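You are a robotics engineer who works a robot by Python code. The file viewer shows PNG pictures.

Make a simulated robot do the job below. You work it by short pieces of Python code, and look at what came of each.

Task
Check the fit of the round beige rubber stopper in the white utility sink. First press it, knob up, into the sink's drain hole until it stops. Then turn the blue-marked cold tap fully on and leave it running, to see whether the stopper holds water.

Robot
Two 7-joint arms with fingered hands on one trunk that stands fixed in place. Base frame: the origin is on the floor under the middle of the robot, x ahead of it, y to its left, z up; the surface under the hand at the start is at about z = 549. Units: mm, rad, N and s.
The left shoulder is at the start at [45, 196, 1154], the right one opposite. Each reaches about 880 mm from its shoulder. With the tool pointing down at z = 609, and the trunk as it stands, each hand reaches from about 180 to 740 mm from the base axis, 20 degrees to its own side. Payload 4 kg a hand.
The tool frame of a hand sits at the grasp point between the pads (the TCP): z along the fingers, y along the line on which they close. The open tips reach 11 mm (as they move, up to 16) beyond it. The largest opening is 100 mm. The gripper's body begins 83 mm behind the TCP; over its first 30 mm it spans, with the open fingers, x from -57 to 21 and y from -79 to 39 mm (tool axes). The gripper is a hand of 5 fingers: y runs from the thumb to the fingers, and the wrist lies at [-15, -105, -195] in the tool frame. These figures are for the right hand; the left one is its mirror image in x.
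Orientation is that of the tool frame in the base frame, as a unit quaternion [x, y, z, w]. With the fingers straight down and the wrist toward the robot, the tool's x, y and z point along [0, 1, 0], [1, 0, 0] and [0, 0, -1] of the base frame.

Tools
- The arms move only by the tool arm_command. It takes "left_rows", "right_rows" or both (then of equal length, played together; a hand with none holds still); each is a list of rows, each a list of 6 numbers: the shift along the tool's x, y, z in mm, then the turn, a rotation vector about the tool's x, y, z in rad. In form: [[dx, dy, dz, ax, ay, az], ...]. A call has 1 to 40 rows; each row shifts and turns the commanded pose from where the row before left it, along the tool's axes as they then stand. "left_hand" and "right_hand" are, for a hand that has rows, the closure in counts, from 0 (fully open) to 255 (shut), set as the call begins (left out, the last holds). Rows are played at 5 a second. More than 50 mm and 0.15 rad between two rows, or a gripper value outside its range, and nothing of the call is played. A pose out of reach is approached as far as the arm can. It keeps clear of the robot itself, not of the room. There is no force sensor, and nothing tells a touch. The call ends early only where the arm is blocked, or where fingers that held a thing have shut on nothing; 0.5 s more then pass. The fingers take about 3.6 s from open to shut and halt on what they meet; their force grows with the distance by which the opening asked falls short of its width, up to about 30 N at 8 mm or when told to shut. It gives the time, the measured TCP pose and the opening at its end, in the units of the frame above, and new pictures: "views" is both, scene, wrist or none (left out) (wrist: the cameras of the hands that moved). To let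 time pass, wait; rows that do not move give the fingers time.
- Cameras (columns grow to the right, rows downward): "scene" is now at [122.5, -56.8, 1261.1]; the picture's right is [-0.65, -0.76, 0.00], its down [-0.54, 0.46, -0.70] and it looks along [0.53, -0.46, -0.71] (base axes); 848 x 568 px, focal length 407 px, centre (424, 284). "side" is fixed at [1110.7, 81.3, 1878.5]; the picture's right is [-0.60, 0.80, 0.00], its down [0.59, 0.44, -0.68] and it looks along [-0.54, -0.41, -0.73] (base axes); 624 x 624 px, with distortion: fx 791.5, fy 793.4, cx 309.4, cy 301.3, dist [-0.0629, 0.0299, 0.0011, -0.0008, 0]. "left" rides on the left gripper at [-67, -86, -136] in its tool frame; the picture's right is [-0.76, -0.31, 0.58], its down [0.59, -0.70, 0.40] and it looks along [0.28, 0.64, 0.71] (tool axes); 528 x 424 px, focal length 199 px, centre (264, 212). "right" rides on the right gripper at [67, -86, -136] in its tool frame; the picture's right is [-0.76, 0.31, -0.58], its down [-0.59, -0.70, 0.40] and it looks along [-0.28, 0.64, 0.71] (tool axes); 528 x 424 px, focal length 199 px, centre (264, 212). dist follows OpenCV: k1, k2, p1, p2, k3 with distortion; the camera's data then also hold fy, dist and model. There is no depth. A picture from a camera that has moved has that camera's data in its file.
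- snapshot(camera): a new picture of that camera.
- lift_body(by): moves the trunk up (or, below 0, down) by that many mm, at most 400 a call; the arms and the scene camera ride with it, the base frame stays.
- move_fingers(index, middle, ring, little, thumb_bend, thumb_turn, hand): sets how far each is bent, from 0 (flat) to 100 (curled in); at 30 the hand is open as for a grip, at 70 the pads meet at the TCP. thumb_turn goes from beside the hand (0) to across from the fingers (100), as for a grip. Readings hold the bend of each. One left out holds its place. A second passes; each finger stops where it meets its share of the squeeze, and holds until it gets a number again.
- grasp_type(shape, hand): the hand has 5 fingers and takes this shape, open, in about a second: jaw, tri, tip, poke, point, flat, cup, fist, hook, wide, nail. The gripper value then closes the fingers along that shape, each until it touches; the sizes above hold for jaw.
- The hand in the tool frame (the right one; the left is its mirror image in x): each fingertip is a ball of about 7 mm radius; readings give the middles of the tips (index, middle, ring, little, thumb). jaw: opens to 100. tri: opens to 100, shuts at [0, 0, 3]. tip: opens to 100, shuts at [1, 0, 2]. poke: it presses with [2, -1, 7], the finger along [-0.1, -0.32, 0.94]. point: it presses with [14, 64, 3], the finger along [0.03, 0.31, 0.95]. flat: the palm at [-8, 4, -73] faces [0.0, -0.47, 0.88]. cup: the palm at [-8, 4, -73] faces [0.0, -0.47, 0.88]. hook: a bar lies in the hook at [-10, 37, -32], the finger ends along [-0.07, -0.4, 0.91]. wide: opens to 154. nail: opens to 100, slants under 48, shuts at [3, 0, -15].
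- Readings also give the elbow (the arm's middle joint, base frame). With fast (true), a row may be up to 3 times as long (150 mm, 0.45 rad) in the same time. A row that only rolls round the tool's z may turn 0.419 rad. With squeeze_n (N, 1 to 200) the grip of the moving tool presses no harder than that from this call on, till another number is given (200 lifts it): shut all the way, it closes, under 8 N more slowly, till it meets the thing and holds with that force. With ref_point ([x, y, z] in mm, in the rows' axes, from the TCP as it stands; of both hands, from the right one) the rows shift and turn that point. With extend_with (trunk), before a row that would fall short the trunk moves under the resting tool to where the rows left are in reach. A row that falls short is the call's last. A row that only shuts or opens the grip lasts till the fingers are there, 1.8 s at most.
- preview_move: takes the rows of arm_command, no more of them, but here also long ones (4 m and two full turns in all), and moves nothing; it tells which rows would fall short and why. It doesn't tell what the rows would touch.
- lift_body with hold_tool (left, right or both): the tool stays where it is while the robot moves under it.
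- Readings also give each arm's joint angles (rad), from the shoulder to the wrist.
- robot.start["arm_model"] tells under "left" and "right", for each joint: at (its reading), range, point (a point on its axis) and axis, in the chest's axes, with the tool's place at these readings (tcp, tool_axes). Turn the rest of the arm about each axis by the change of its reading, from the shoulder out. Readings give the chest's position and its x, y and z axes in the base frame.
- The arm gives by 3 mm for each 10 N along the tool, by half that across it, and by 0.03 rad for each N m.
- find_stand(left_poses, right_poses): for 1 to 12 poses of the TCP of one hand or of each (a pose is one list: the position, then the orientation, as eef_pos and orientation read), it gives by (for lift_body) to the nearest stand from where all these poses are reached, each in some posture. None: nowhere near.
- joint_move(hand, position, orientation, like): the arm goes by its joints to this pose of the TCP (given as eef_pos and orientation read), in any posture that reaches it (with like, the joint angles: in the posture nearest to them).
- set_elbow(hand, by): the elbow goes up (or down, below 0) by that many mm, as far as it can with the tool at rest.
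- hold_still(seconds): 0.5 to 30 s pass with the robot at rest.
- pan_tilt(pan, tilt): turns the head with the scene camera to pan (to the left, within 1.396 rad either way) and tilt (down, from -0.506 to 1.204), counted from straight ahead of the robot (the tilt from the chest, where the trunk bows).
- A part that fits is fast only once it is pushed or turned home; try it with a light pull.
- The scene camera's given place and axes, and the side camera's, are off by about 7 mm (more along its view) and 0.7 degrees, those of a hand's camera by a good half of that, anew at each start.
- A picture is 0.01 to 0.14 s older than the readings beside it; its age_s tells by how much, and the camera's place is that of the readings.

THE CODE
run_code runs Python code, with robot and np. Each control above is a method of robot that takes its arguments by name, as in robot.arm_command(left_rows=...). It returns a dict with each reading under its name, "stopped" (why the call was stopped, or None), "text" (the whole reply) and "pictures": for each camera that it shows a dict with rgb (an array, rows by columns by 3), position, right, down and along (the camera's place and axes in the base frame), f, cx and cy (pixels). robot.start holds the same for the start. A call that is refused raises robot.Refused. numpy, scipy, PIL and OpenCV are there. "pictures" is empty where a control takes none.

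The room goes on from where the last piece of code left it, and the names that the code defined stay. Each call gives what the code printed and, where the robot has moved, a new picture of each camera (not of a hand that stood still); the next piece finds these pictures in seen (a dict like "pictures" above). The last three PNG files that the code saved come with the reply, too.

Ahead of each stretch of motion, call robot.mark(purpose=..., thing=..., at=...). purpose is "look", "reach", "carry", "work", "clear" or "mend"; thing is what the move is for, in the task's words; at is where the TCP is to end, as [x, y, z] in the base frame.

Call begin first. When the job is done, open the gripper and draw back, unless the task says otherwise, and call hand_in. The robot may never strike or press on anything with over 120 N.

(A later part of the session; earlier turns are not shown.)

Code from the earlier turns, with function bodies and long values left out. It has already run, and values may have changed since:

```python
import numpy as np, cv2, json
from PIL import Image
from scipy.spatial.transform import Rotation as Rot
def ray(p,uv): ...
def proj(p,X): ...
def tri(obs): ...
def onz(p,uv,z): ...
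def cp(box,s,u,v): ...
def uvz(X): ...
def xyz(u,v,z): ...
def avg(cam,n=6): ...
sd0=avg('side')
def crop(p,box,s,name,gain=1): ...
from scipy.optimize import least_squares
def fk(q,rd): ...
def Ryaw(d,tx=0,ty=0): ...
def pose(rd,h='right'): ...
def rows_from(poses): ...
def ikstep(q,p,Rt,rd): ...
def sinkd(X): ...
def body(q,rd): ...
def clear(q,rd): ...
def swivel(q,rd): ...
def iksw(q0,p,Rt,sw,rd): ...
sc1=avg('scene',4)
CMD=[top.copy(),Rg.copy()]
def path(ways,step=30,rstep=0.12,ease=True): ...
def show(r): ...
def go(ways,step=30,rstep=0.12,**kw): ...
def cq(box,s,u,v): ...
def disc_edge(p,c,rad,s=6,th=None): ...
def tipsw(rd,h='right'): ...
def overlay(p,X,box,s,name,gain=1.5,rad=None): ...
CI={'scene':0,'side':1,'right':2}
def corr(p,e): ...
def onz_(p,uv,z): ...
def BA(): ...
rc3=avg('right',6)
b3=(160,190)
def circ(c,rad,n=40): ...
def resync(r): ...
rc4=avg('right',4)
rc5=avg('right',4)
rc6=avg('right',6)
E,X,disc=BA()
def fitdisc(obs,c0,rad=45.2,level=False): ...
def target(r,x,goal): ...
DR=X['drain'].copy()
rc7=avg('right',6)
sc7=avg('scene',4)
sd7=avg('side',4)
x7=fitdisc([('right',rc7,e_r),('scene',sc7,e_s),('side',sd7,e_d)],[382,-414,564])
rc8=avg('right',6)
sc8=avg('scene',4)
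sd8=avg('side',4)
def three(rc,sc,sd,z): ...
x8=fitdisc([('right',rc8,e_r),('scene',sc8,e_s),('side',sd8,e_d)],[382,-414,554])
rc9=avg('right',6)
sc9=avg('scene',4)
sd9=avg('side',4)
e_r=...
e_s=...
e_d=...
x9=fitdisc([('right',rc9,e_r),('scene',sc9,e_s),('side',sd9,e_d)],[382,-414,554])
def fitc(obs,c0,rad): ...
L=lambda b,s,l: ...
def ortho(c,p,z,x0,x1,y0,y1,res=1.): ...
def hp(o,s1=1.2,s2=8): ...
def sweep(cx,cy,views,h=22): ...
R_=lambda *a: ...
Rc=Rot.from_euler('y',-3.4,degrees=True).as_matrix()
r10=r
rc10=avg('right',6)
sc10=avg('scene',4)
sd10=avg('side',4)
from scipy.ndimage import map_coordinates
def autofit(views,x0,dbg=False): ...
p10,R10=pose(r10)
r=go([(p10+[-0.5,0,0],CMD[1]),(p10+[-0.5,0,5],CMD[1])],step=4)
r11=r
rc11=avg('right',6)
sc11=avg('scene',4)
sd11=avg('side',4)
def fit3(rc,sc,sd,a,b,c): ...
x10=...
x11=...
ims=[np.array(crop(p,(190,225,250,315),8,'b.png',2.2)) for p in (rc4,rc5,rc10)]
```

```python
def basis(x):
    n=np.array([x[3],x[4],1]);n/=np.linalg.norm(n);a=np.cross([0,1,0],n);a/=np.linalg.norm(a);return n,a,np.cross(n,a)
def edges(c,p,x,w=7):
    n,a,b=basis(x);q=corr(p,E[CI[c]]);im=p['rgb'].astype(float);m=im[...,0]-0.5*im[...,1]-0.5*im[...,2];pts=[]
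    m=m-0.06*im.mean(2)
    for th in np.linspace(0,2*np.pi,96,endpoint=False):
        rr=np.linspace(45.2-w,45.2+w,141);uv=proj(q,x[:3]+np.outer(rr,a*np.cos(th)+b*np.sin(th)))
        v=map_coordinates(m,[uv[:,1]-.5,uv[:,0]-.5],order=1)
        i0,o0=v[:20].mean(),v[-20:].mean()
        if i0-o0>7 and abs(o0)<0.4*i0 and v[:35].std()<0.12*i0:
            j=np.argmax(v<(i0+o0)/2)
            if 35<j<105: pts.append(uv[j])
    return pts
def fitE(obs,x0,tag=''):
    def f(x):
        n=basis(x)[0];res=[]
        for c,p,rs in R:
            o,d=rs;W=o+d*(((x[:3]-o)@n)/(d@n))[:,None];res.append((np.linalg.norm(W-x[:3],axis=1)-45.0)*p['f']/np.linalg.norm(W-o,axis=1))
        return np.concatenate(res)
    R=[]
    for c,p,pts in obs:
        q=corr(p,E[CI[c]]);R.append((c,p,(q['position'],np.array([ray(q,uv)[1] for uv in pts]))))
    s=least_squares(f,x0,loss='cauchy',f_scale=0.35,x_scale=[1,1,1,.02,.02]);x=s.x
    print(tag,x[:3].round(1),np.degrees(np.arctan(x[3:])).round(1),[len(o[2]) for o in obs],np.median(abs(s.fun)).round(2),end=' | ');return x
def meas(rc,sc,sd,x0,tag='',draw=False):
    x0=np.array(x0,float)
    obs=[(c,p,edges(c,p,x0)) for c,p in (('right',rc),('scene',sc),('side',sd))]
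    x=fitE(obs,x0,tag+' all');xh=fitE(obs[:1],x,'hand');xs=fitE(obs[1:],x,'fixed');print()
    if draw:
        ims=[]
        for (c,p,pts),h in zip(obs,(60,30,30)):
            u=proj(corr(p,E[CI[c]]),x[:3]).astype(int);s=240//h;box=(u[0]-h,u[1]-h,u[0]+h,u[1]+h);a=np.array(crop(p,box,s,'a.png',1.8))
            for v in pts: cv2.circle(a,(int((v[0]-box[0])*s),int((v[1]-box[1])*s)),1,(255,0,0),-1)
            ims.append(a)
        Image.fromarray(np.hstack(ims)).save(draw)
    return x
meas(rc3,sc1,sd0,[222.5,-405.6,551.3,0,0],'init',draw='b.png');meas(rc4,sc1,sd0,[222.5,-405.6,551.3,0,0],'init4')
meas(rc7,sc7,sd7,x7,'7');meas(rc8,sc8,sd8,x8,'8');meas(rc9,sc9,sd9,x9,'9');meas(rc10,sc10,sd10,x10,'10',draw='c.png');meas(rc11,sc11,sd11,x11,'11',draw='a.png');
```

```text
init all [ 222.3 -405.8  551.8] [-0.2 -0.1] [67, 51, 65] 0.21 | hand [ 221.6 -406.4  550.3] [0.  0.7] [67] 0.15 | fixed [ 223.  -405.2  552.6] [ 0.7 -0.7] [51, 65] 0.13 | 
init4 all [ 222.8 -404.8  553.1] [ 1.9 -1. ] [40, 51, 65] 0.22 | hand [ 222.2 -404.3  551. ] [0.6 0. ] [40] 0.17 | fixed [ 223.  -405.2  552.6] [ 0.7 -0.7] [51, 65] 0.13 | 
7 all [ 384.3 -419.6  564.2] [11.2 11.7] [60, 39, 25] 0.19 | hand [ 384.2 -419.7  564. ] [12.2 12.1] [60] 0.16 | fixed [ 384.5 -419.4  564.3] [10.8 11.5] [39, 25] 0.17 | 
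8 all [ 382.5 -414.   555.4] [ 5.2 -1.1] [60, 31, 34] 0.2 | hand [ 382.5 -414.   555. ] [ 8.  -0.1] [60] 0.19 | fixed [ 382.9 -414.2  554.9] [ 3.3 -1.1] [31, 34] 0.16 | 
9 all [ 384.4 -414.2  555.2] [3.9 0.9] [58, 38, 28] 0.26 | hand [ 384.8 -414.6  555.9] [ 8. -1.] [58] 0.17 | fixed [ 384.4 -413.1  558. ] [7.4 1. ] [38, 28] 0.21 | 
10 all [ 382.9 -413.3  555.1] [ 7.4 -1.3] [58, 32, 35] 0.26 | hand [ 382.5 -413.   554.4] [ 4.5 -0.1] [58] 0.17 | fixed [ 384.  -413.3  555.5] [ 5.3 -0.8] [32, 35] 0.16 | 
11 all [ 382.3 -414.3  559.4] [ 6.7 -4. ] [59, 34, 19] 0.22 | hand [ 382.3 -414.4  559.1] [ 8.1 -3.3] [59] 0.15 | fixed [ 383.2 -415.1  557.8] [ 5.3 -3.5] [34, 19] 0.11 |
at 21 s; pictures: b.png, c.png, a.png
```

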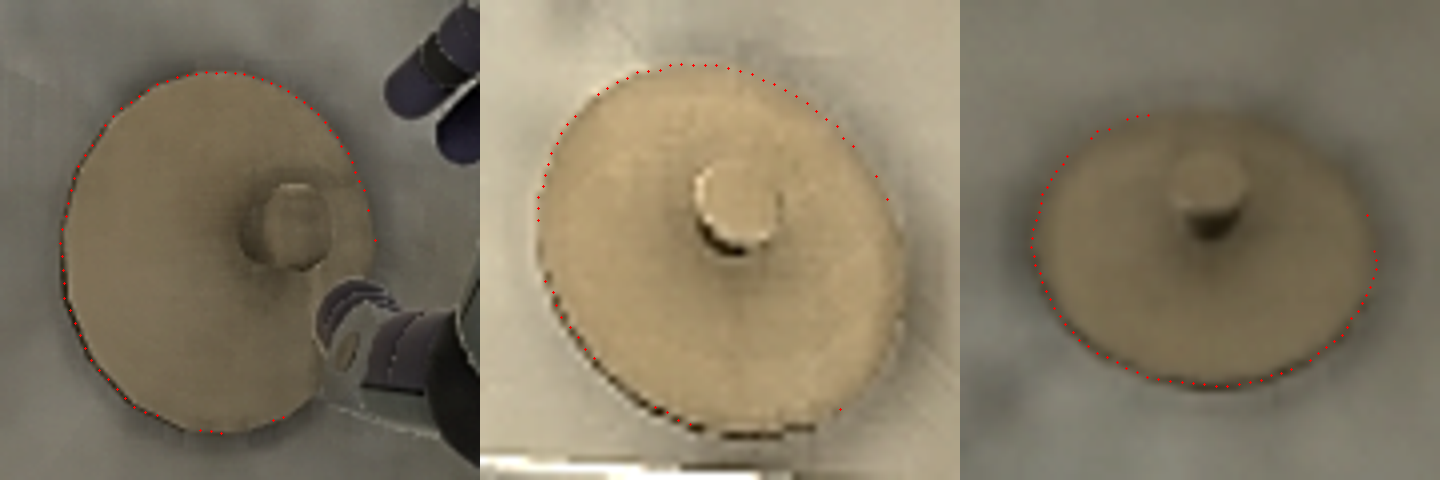

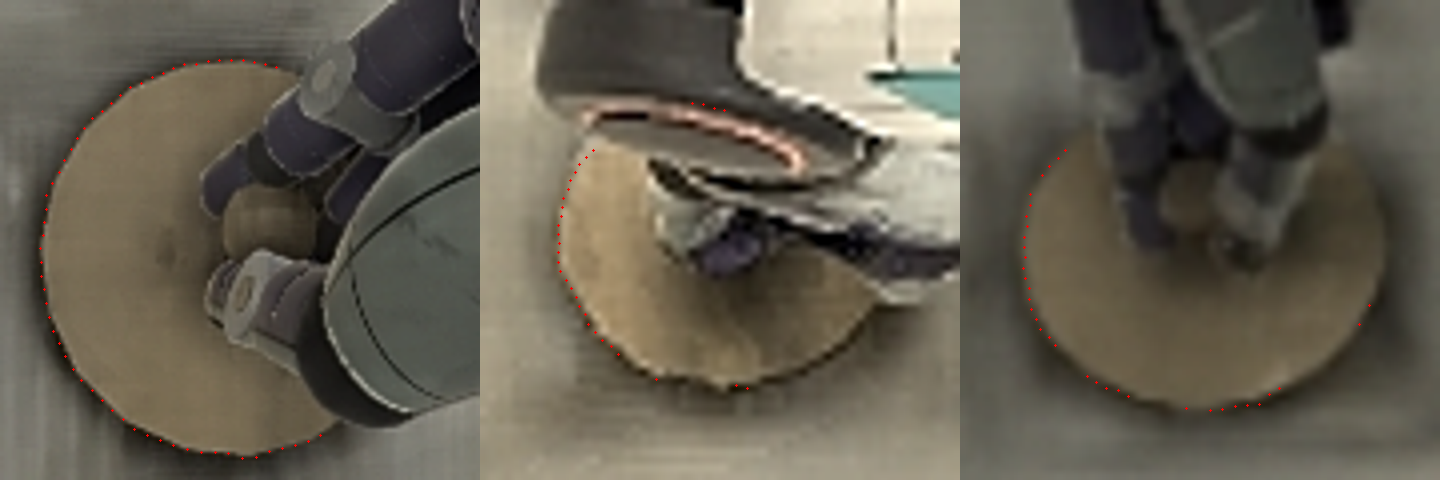

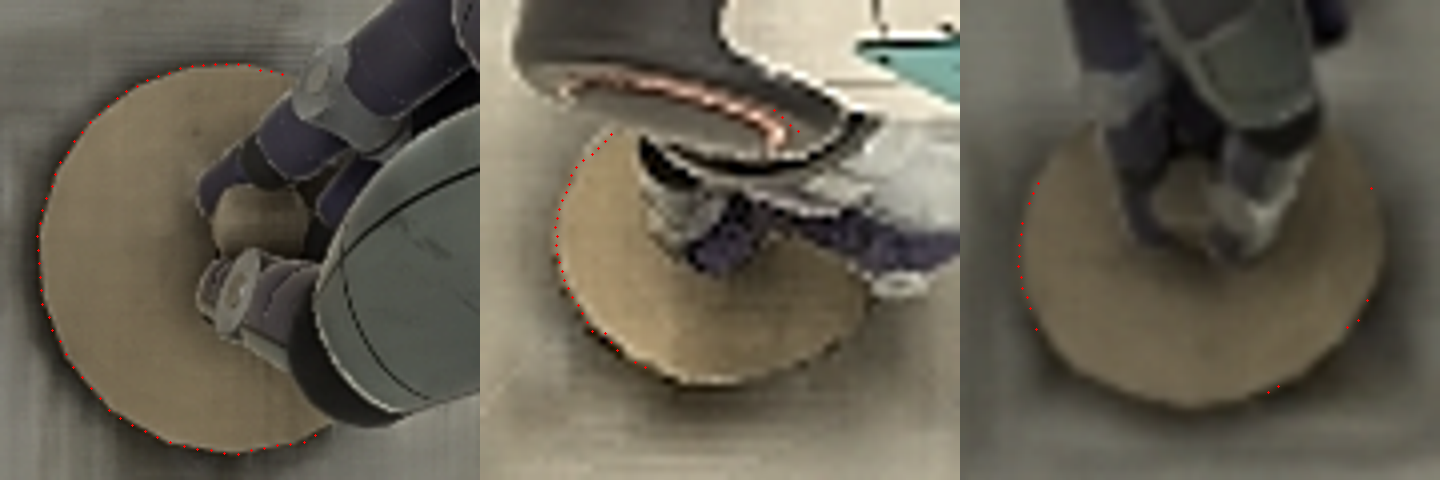

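```python
def capcheck(c,p,x0,cap,tag,h=25.6):
    pts=edges(c,p,np.array(x0,float));q=corr(p,E[CI[c]]);o=q['position'];d=np.array([ray(q,uv)[1] for uv in pts])
    def f(x):
        n=basis(x)[0];W=o+d*(((x[:3]-o)@n)/(d@n))[:,None]
        return np.r_[(np.linalg.norm(W-x[:3],axis=1)-45.0)*p['f']/np.linalg.norm(W-o,axis=1),3*(proj(q,x[:3]+h*n)-cap)]
    s=least_squares(f,x0);print(tag,s.x[:3].round(1),np.degrees(np.arctan(s.x[3:])).round(1),np.median(abs(s.fun)).round(2),(s.fun[-2:]/3).round(2));return s.x
b=(170,190)
capcheck('right',rc3,[222.5,-405.6,551.3,0,0],cq(b3,8,573,524),'3')
capcheck('right',rc4,[222.5,-405.6,551.3,0,0],cq((180,190),8,674,482),'4')
xs=[capcheck('right',p,x,cq(b,8,*u),t) for p,x,u,t in [(rc7,x7,(718,418),'7'),(rc8,x8,(720,415),'8'),(rc9,x9,(726,425),'9'),(rc10,x10,(726,432),'10'),(rc11,x11,(721,418),'11')]]
ims=[]
for p,x in zip((rc8,rc10,rc11),(xs[1],xs[3],xs[4])):
    n,a_,b_=basis(x);th=np.linspace(0,6.28,24)[:,None]
    overlay(corr(p,E[2]),x[:3]+25.6*n+10*(a_*np.cos(th)+b_*np.sin(th)),(235,218,285,268),9,'a.png',2.4);ims.append(np.array(Image.open('a.png')))
Image.fromarray(np.hstack(ims)).save('a.png')
```

```text
3 [ 221.5 -406.5  550.1] [0.3 0.6] 0.16 [0.04 0.02]
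4 [ 222.6 -404.1  551.2] [-0.3 -0.3] 0.21 [-0.06  0.1 ]
7 [ 384.  -419.6  563.7] [11.8 13.2] 0.15 [ 0.01 -0.05]
8 [ 382.4 -413.9  555.1] [ 6.7 -0.6] 0.19 [-0.02  0.01]
9 [ 384.6 -414.4  555.3] [ 6.1 -0.1] 0.2 [ 0.   -0.03]
10 [ 382.6 -413.1  554.6] [ 5.3 -0.3] 0.17 [0.01 0.  ]
11 [ 382.2 -414.2  558.2] [ 9.1 -1.3] 0.2 [ 0.04 -0.04]
at 21 s; pictures: a.png
```

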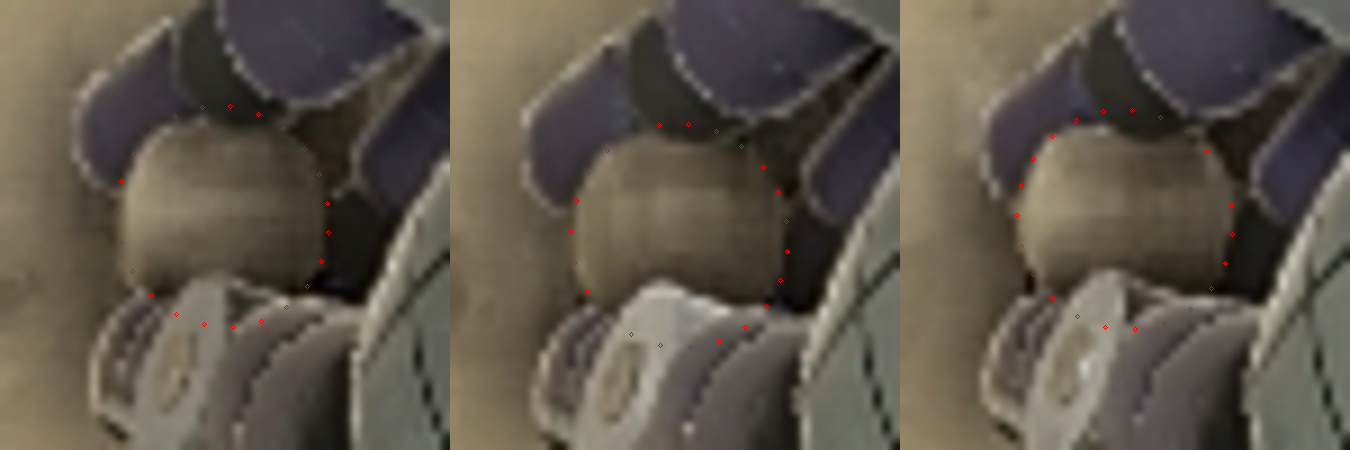

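```python
robot.mark(purpose='mend',thing='rubber stopper',at=[382,-414,574])
Rv=Ryaw(-105)
c0=CMD[0].copy()
ps=path([(c0+[-0.3,-0.3,-1],CMD[1]),(c0+[-0.6,-0.6,-2],CMD[1]),(c0+[-0.8,-0.8,-2],CMD[1]),(c0+[-1,-1,-1.5],CMD[1]),(c0+[-1,-1.2,-1],CMD[1]),([382,-414,576],Rv)],rstep=0.07)
r=robot.arm_command(right_rows=rows_from(ps),right_hand=155);CMD[0],CMD[1]=ps[-1];show(r)
r12=r;rc12=avg('right',6);sc12=avg('scene',4);sd12=avg('side',4)
x12=meas(rc12,sc12,sd12,[382,-414.5,553,0,0],'12')
three(rc12,sc12,sd12,551.5)
```

```text
t 23.8 stop None pos [ 382.7 -413.6  576.9] uvz [563.1 -21.8 576.9] err [0.7 0.4 0.9] [ 0.    -0.    -0.007] w 41.4
 bend [55.0, 54.0, 94.0, 96.0, 53.0, 100.0] [[8.7, 26.6, 3.8], [-8.1, 26.9, 3.0], [-22.4, -16.6, -40.7], [-32.6, -16.5, -48.2], [-0.2, -26.4, 2.8]]
 q [0.471, 0.56, -1.075, 0.876, 0.38, -1.286, 2.429] sw 80 elbow [ 372.8 -129.8  997.7] chest [9.8, -0.2, 1266.5]
  {'upper': (106, 271), 'elbow': (91, 256), 'fore': (98, 132), 'wrist': (102, 116), 'hand': (112, 46), 'cam': (95, 127)}
12 all [ 383.8 -417.6  556.6] [  0.1 -17.7] [9, 5, 2] 0.12 | hand [ 424.3 -375.1  715.3] [-87.7  88.7] [9] 0.09 | fixed [ 379.  -424.1  583.7] [-22.1 -12.8] [5, 2] 0.15 |
at 24 s; pictures: scene, right, side, a.png, b.png, c.png
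```

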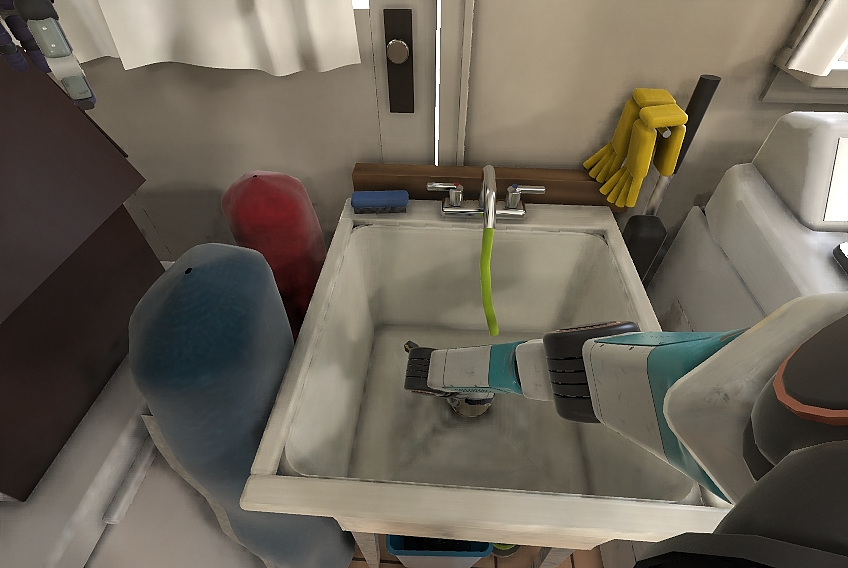

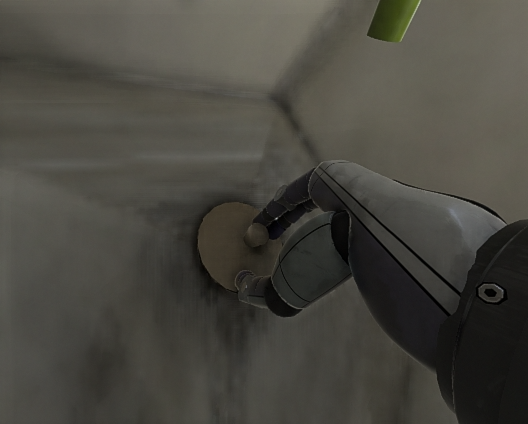

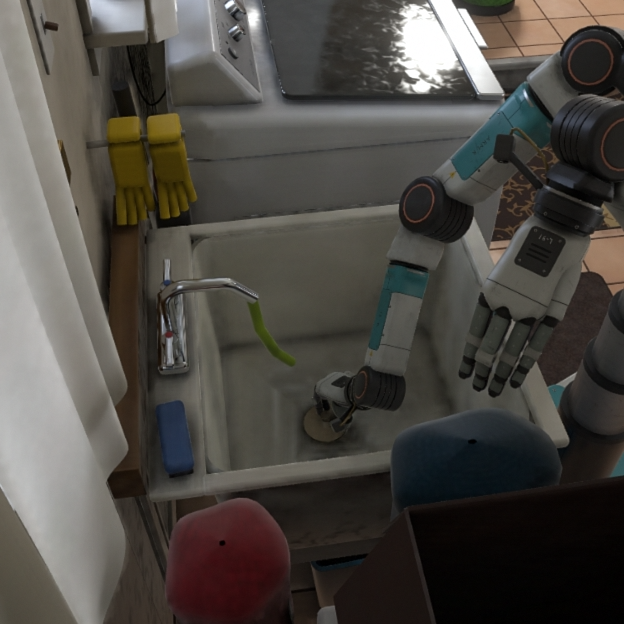

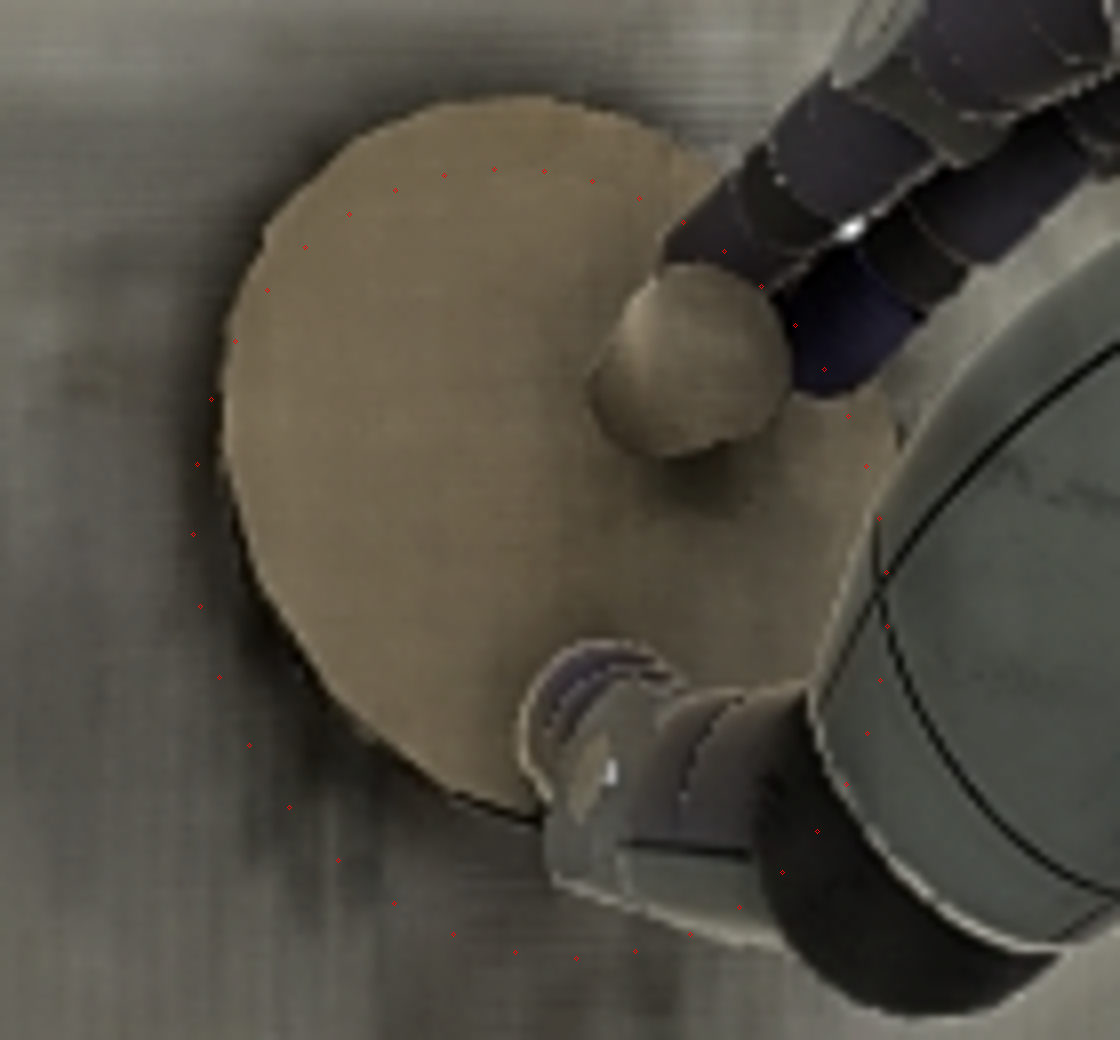

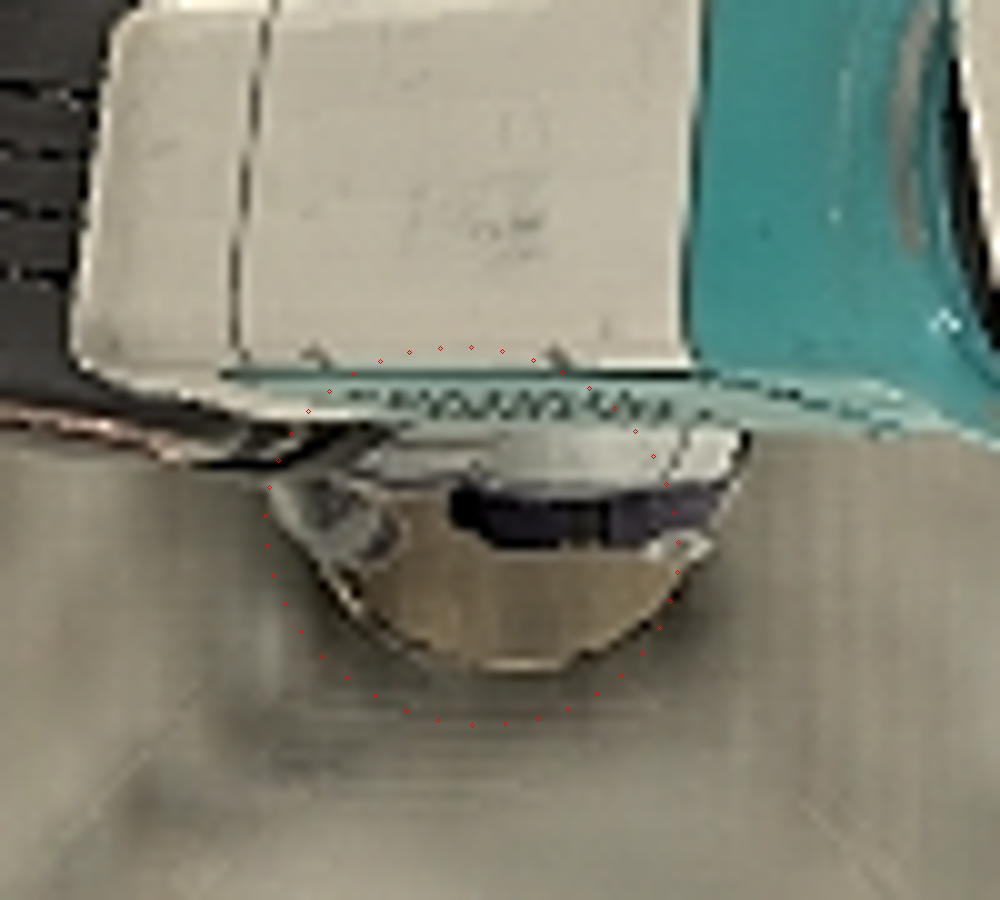

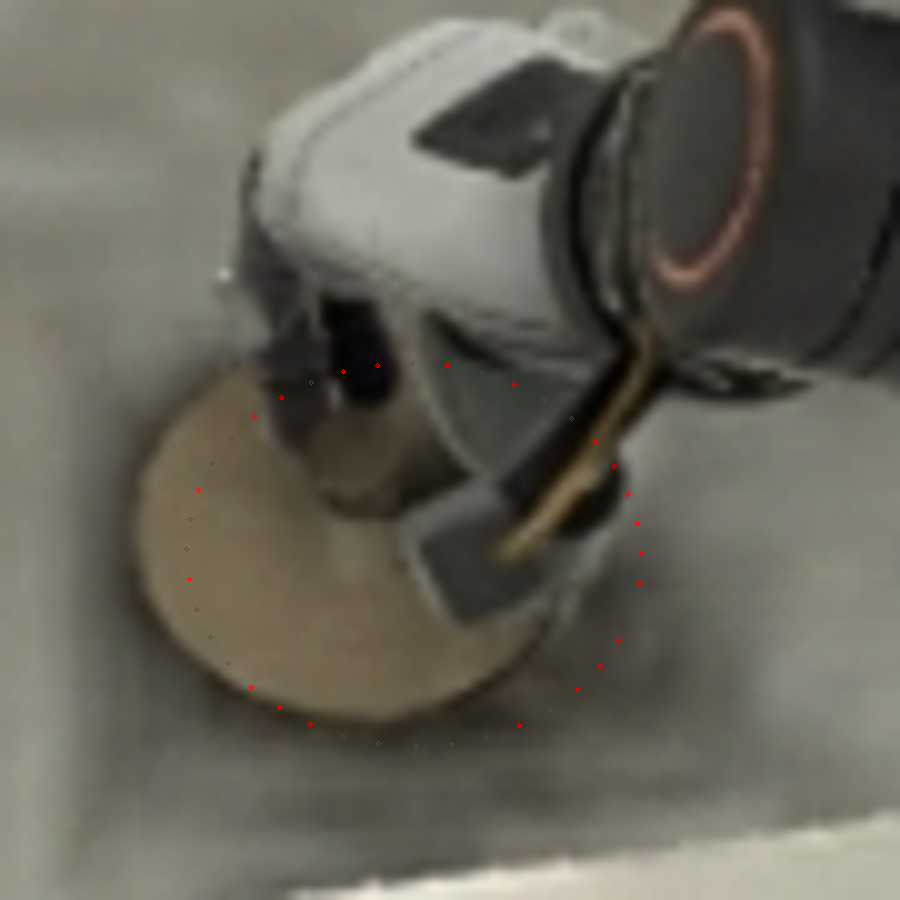

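```python
x12=fit3(rc12,sc12,sd12,[(725,172),(650,127),(550,96),(450,100),(350,145),(268,228),(224,345),(222,470),(255,595),(335,720),(440,795),(530,825),(897,440)],
 [(322,570),(365,630),(430,662),(520,673),(590,657),(650,620),(685,570)],
 [(250,365),(185,400),(143,470),(137,540),(170,630),(240,690),(310,716),(380,722),(460,695),(540,635)])
x12=meas(rc12,sc12,sd12,x12,'12')
xc=capcheck('right',rc12,x12,cq(b,8,703,354),'12')
print(tipsw(r12).round(1))
n,a_,b_=basis(x12);th=np.linspace(0,6.28,24)[:,None]
for t in tipsw(r12)[[0,1,4]]:
    d=t-x12[:3];print('h',(d@n).round(1),'r',np.linalg.norm(d-(d@n)*n).round(1))
overlay(corr(rc12,E[2]),np.vstack([x12[:3]+25.6*n+10*(a_*np.cos(th)+b_*np.sin(th)),x12[:3]+45*(a_*np.cos(th)+b_*np.sin(th))]),(190,190,300,305),10,'a.png',2.4)
```

```text
centre [ 383.7 -425.4  554.5] tilt deg [ 2.9 -2.1] rms 0.5
12 all [ 383.3 -426.6  553.1] [ 4.5 -2.1] [48, 14, 23] 0.24 | hand [ 383.7 -425.3  554.9] [ 2.8 -2.7] [48] 0.2 | fixed [ 384.9 -425.7  555.1] [3.5 0. ] [14, 23] 0.23 | 
12 [ 382.8 -426.9  551.3] [ 3.3 -0.7] 0.28 [ 0.08 -0.12]
[[ 384.  -441.6  573.1]
 [ 367.7 -437.4  573.9]
 [ 365.5 -391.6  617.6]
 [ 355.7 -389.   625.1]
 [ 389.5 -388.1  574.1]]
h 20.6 r 14.2
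h 19.9 r 19.9
h 20.0 r 39.5
at 24 s; pictures: a.png
```

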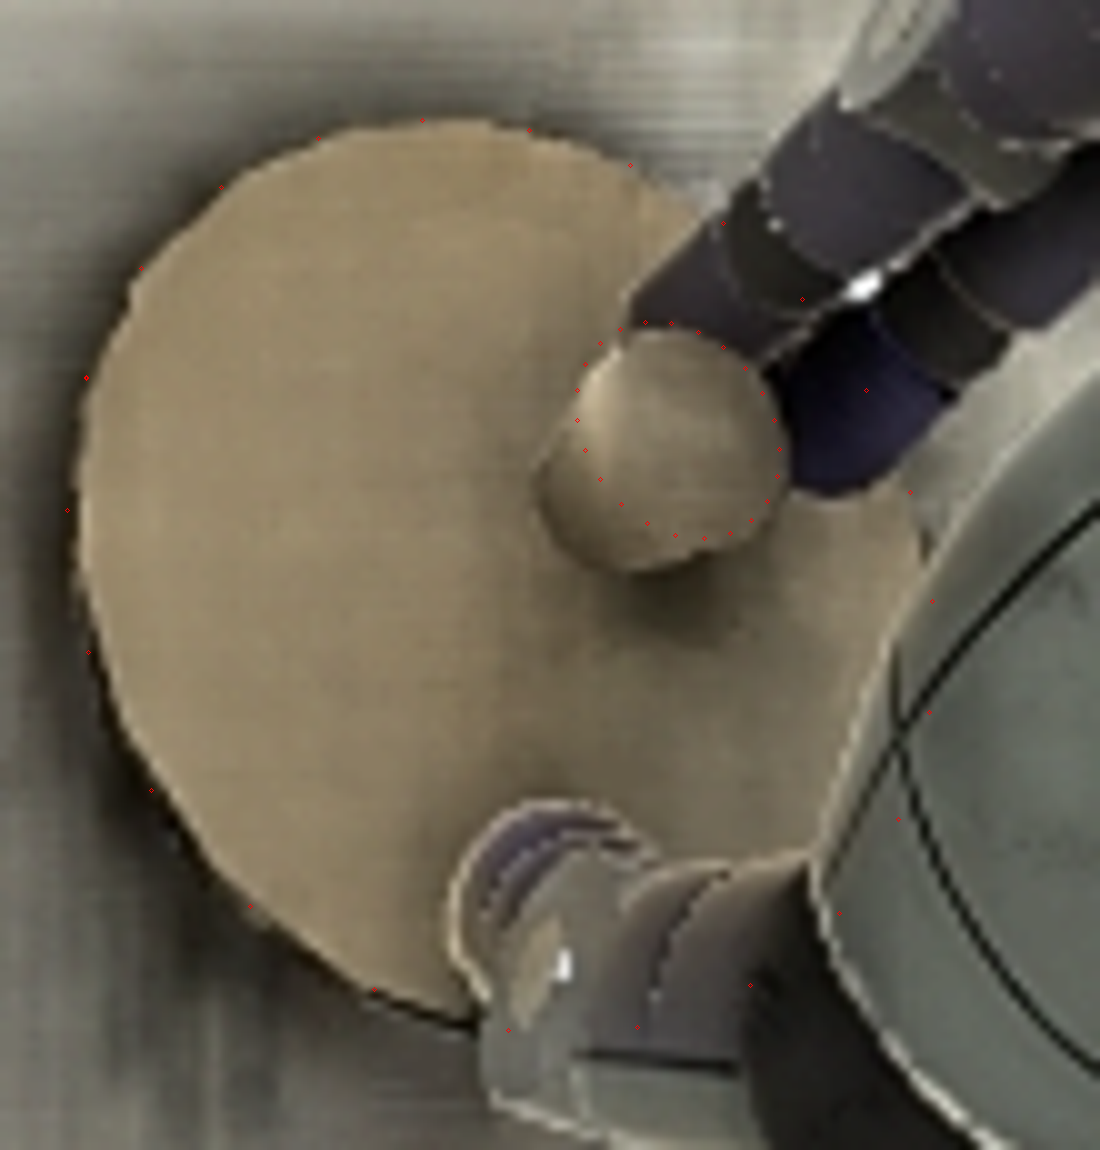

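```python
er=L((190,190),10,[(700,212),(632,165),(540,130),(440,118),(330,138),(230,190),(137,285),(87,410),(79,540),(95,660),(140,765),(195,853),(258,917),(365,990),(470,1018),(895,490),(922,550)])
capr=cq((190,190),10,686,441)
es=L((420,350),10,[(325,570),(368,627),(430,658),(520,668),(590,653),(648,617),(683,570)])
ed_=L((290,370),10,[(250,365),(185,400),(143,470),(137,540),(170,628),(240,688),(310,713),(380,719),(460,692),(540,632)])
def full(obs,caps,x0,level,shift=True):
    def f(x):
        n=basis(x)[0];res=[]
        for i,(c,p,pts) in enumerate(obs):
            q=corr(p,E[CI[c]]);o=q['position']+x[5+3*i:8+3*i];d=np.array([ray(q,uv)[1] for uv in pts])
            W=o+d*(((x[:3]-o)@n)/(d@n))[:,None];res.append((np.linalg.norm(W-x[:3],axis=1)-44.9)*p['f']/np.linalg.norm(W-o,axis=1)/0.3)
            if caps[i] is not None: res.append((proj(q,x[:3]+25.3*n-x[5+3*i:8+3*i])-caps[i])/0.5)
        return np.concatenate(res+[x[5:]/0.8,x[3:5]*(1e4 if level else 0)])
    s=least_squares(f,np.r_[x0,np.zeros(3*len(obs))]);print(level,s.x[:3].round(1),np.degrees(np.arctan(s.x[3:5])).round(1),'chi2',round(2*s.cost,1),len(s.fun));return s.x[:5]
ob=[('right',rc12,er),('scene',sc12,es),('side',sd12,ed_)]
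for lv in (0,1): xl=full(ob,[capr,None,cq((290,370),10,350,462)],x12,lv)
x12=full(ob,[capr,None,cq((290,370),10,350,462)],x12,0)
e5=L((180,190),8,[(650,215),(590,168),(520,133),(440,126),(350,145),(270,195),(200,300),(174,430),(180,560),(220,700),(295,815),(400,895),(510,922),(620,900),(710,835)])
for lv in (0,1): full([('right',rc5,e5)],[cq((180,190),8,685,442)],[222,-405,552,0,0],lv)
e4=L((180,190),8,[(590,200),(510,158),(420,148),(320,174),(240,254),(181,365),(158,490),(170,632),(224,765),(316,880),(432,940),(520,946),(770,440),(778,510)])
for lv in (0,1): full([('right',rc4,e4)],[cq((180,190),8,674,482)],[222,-405,552,0,0],lv)
ob=[('right',rc9,e_r),('scene',sc9,e_s),('side',sd9,e_d)]
for lv in (0,1): full(ob,[cq(b,8,726,428),None,None],x9,lv)
overlay(corr(rc12,E[2]),np.vstack([circ(xl[:3]+[0,0,25.3],10,20),circ(xl[:3],44.9)]),(190,190,300,305),10,'a.png',2.4)
```

```text
0 [ 384.2 -426.5  552.9] [ 2.7 -1.2] chi2 61.9 49
1 [ 384.7 -426.3  553.5] [ 0. -0.] chi2 145.6 49
0 [ 384.2 -426.5  552.9] [ 2.7 -1.2] chi2 61.9 49
0 [ 221.3 -405.5  552.9] [ 0.5 -1.7] chi2 11.0 22
1 [ 220.8 -405.6  552.1] [ 0. -0.] chi2 49.0 22
0 [ 222.2 -404.6  551.2] [ 0.8 -0.6] chi2 30.7 21
1 [ 222.3 -404.5  551.4] [ 0. -0.] chi2 40.1 21
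0 [ 384.3 -413.8  555.4] [ 4.4 -0.1] chi2 12.2 52
1 [ 384.6 -413.7  555.4] [ 0. -0.] chi2 95.8 52
at 24 s; pictures: a.png
```

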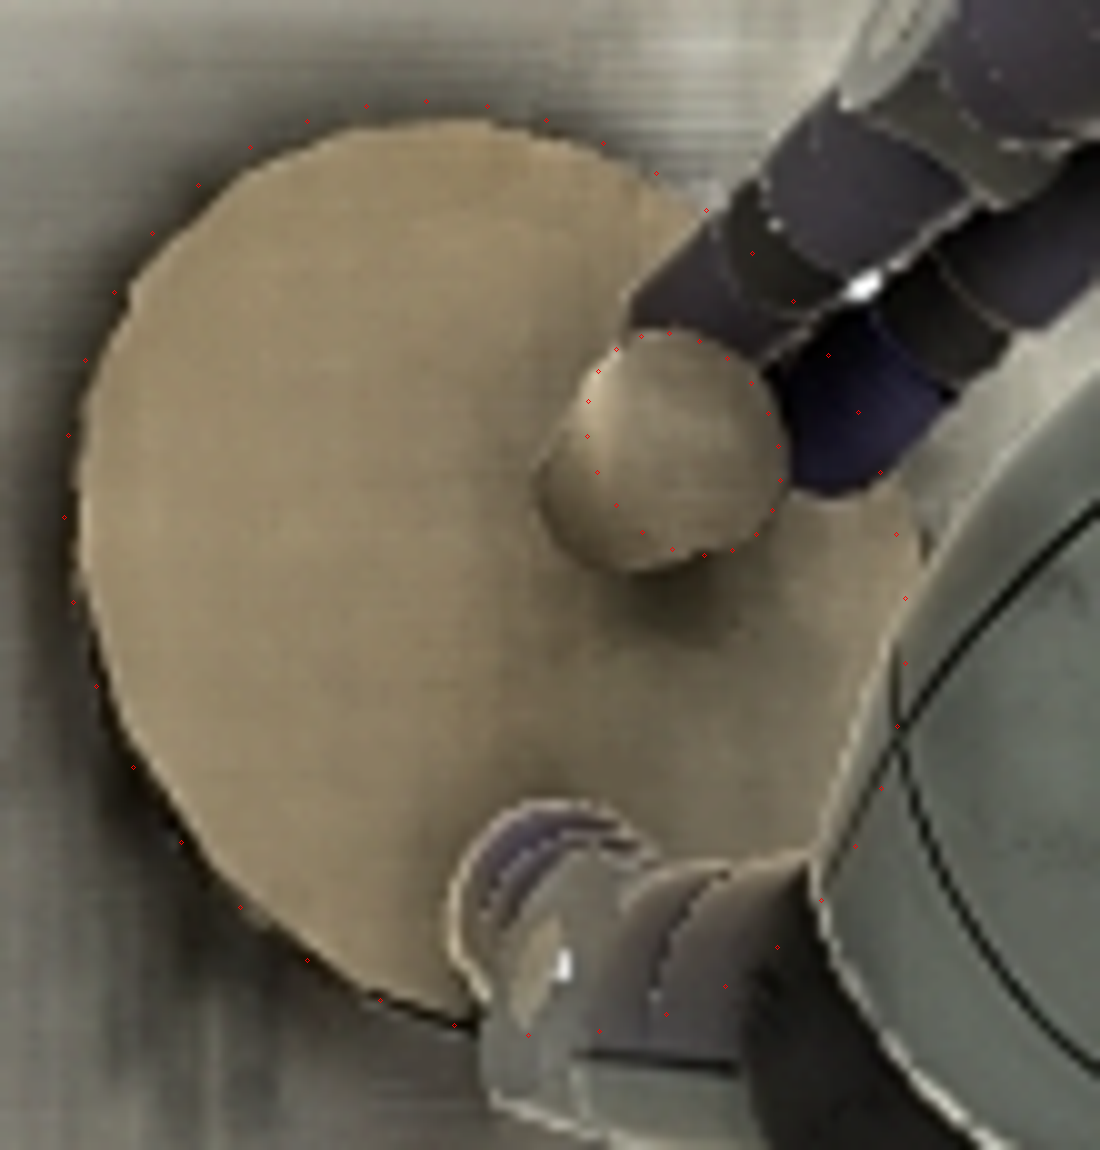

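```python
def rect(c,p,ctr,h=62,res=0.27):
    q=corr(p,E[CI[c]]);d=q['position']-ctr;az=np.arctan2(d[1],d[0]);el=np.arctan2(d[2],np.hypot(*d[:2]))
    g=np.arange(-h,h,res);XX,YY=np.meshgrid(g,g[::-1])
    uv=proj(q,np.c_[ctr[0]+XX.ravel(),ctr[1]+YY.ravel(),np.full(XX.size,ctr[2])]).reshape(*XX.shape,2).astype(np.float32)-0.5
    o=cv2.remap(p['rgb'].astype(np.float32),uv[...,0],uv[...,1],cv2.INTER_CUBIC);o=np.clip(o*140/np.median(o),0,255).astype(np.uint8).copy()
    pts=list(circ(ctr,45,24))+[onz_(q,u,ctr[2]) for u in proj(q,circ(ctr+[0,0,25.3],10,16))]
    for w in pts: cv2.circle(o,(int((w[0]-ctr[0]+h)/res),int((h-(w[1]-ctr[1]))/res)),1,(255,0,0),-1)
    print(round(np.degrees(az)),round(np.degrees(el)));return o
c_i=np.array([222.3,-405.6,551.5]);c_n=np.array([384.2,-426,554.5])
ims=[rect('right',rc3,c_i),rect('right',rc4,c_i+[0,1,0]),rect('side',sd0,c_i),rect('right',rc12,c_n),rect('right',rc6,DR),rect('side',sd12,c_n)]
Image.fromarray(np.vstack([np.hstack(ims[:3]),np.hstack(ims[3:])])).save('a.png')
crop(sd0,(270,370,395,480),9,'b.png',2.3)
```

```text
30 57
29 50
29 53
44 55
38 62
35 56
at 24 s; pictures: a.png, b.png
```

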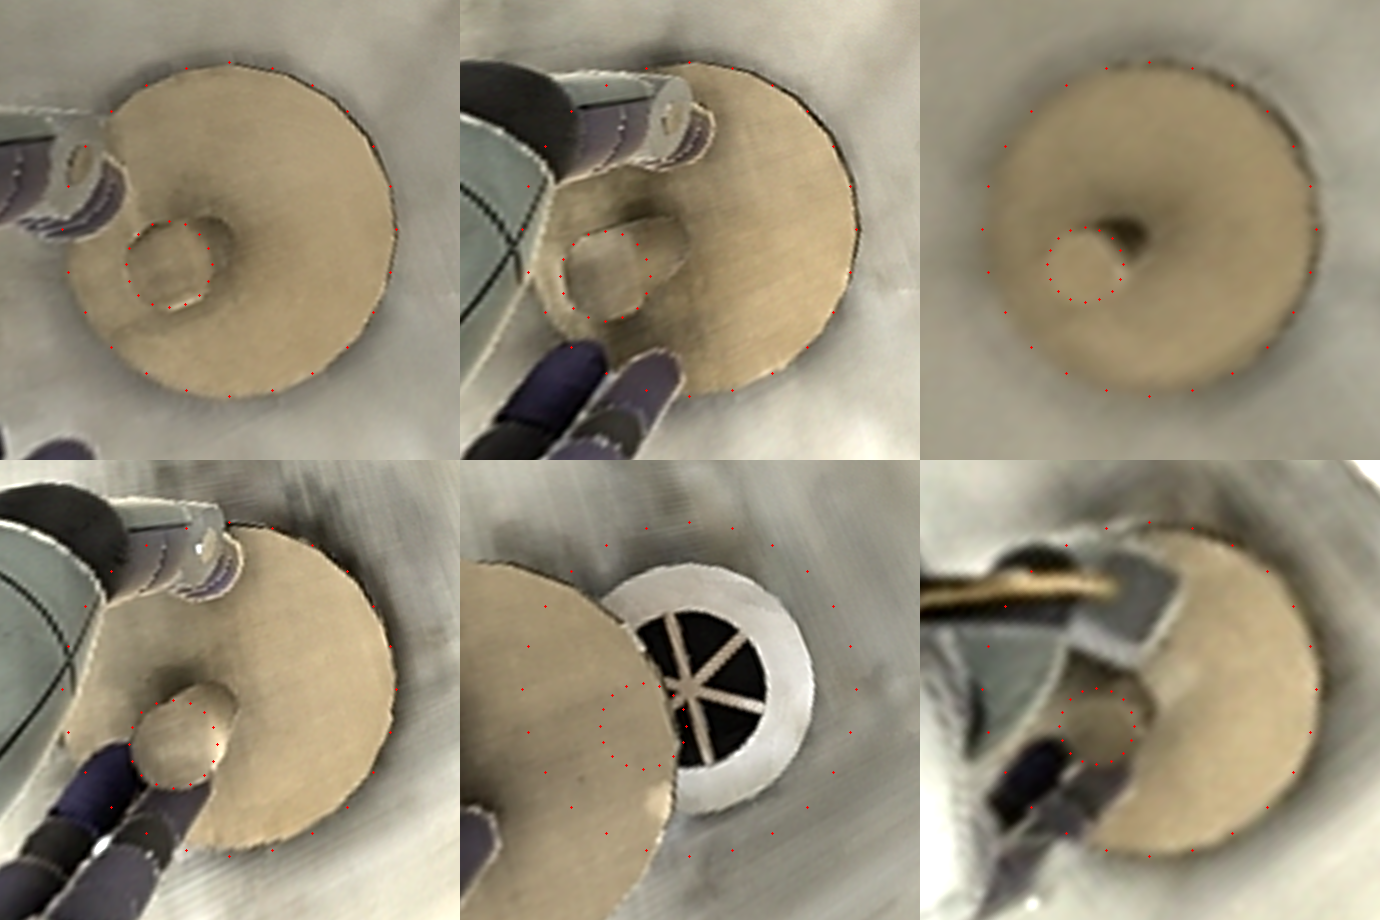

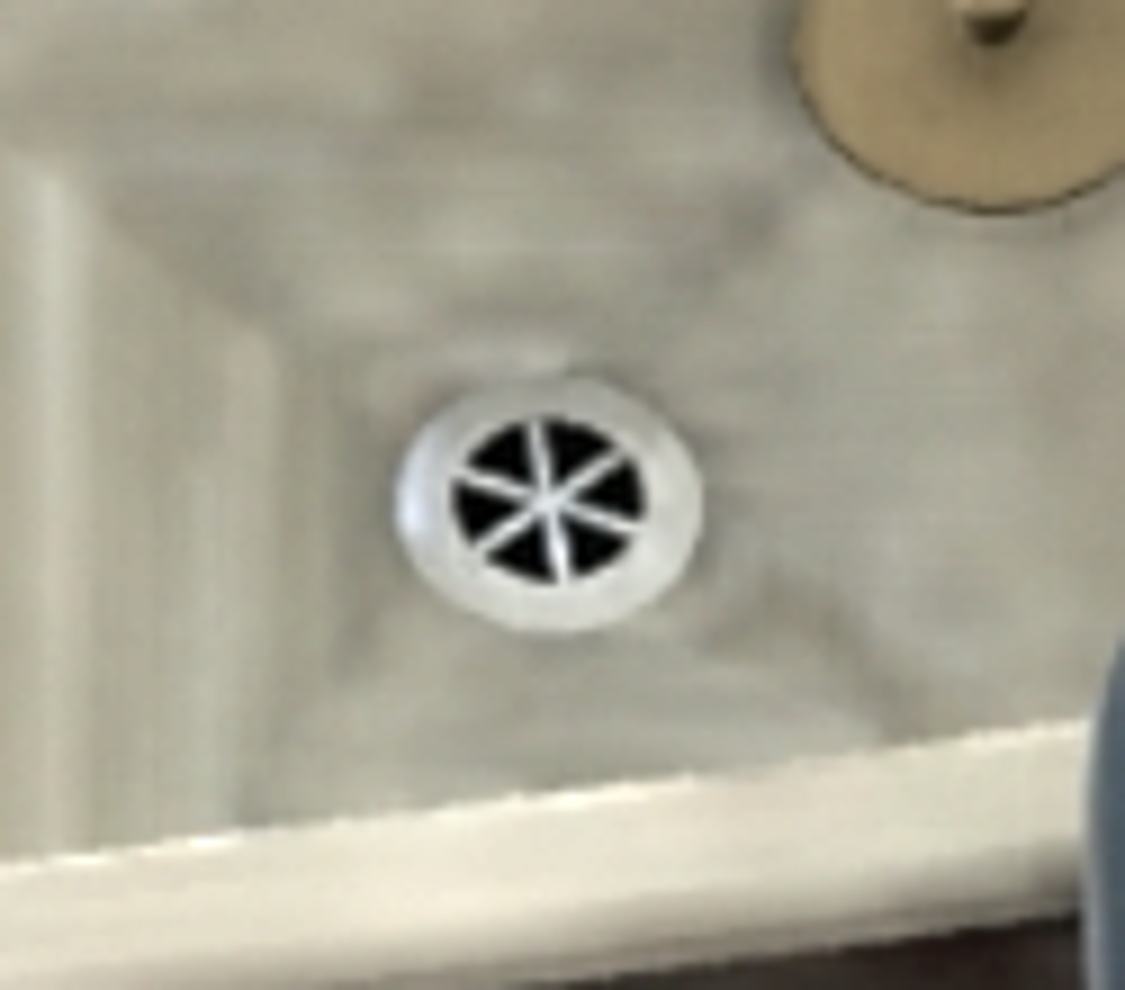

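```python
robot.mark(purpose='mend',thing='rubber stopper',at=[384,-425,573])
err=pose(r12)[0]-CMD[0]
g=np.array([384.4,-424.9,573.2])-err
ps=path([(g+[-0.5,3,2],Rv),(g,Rv)])
r=robot.arm_command(right_rows=rows_from(ps));CMD[0],CMD[1]=ps[-1];show(r)
r13a=r;rc13a=avg('right',3)
r=robot.arm_command(right_rows=[[0]*6],right_hand=242,squeeze_n=10);show(r)
r13=r;rc13=avg('right',6);sc13=avg('scene',4);sd13=avg('side',4)
x13=meas(rc13,sc13,sd13,[384.2,-426,554,0,0],'13')
ims=[rect('right',rc13a,c_n),rect('right',rc13,c_n),rect('side',sd13,c_n)]
Image.fromarray(np.hstack(ims)).save('a.png');crop(rc13,(170,190,310,320),8,'b.png',2)
```

```text
t 24.7 stop None pos [ 383.7 -422.9  572.3] uvz [570.4 -27.7 572.3] err [ 0.   2.4 -0. ] [ 0.002 -0.    -0.007] w 41.3
 bend [55.0, 54.0, 94.0, 96.0, 53.0, 100.0] [[7.6, 25.8, 4.2], [-8.1, 26.9, 3.0], [-22.4, -16.6, -40.7], [-32.6, -16.5, -48.2], [-0.2, -26.4, 2.8]]
 q [0.478, 0.55, -1.07, 0.82, 0.384, -1.246, 2.405] sw 80 elbow [ 371.9 -126.1  993.5] chest [9.7, -0.2, 1266.5]
  {'upper': (105, 270), 'elbow': (90, 255), 'fore': (99, 121), 'wrist': (108, 104), 'hand': (118, 40), 'cam': (102, 118)}
t 26.2 stop None pos [ 383.7 -423.   572.2] uvz [570.4 -27.8 572.2] err [ 0.   2.3 -0.1] [ 0.     0.    -0.005] w 14.1
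 bend [67.0, 70.0, 98.0, 100.0, 65.0, 100.0] [[9.1, 11.6, 2.9], [-9.5, 8.5, 2.5], [-23.0, -17.7, -47.9], [-30.8, -17.2, -56.8], [-0.3, -11.8, 2.1]]
 q [0.478, 0.55, -1.07, 0.819, 0.382, -1.246, 2.405] sw 80 elbow [ 371.9 -126.1  993.5] chest [9.8, -0.2, 1266.5]
  {'upper': (105, 270), 'elbow': (90, 255), 'fore': (99, 121), 'wrist': (109, 104), 'hand': (118, 40), 'cam': (102, 118)}
13 all [ 383.8 -424.7  557.2] [ 2.  -1.9] [48, 20, 20] 0.28 | hand [ 383.2 -425.3  555.1] [ 0.4 -0.4] [48] 0.23 | fixed [ 385.2 -426.3  554.8] [0.4 1.7] [20, 20] 0.15 | 
40 56
40 56
35 56
at 26 s; pictures: scene, right, side, a.png, b.png
```

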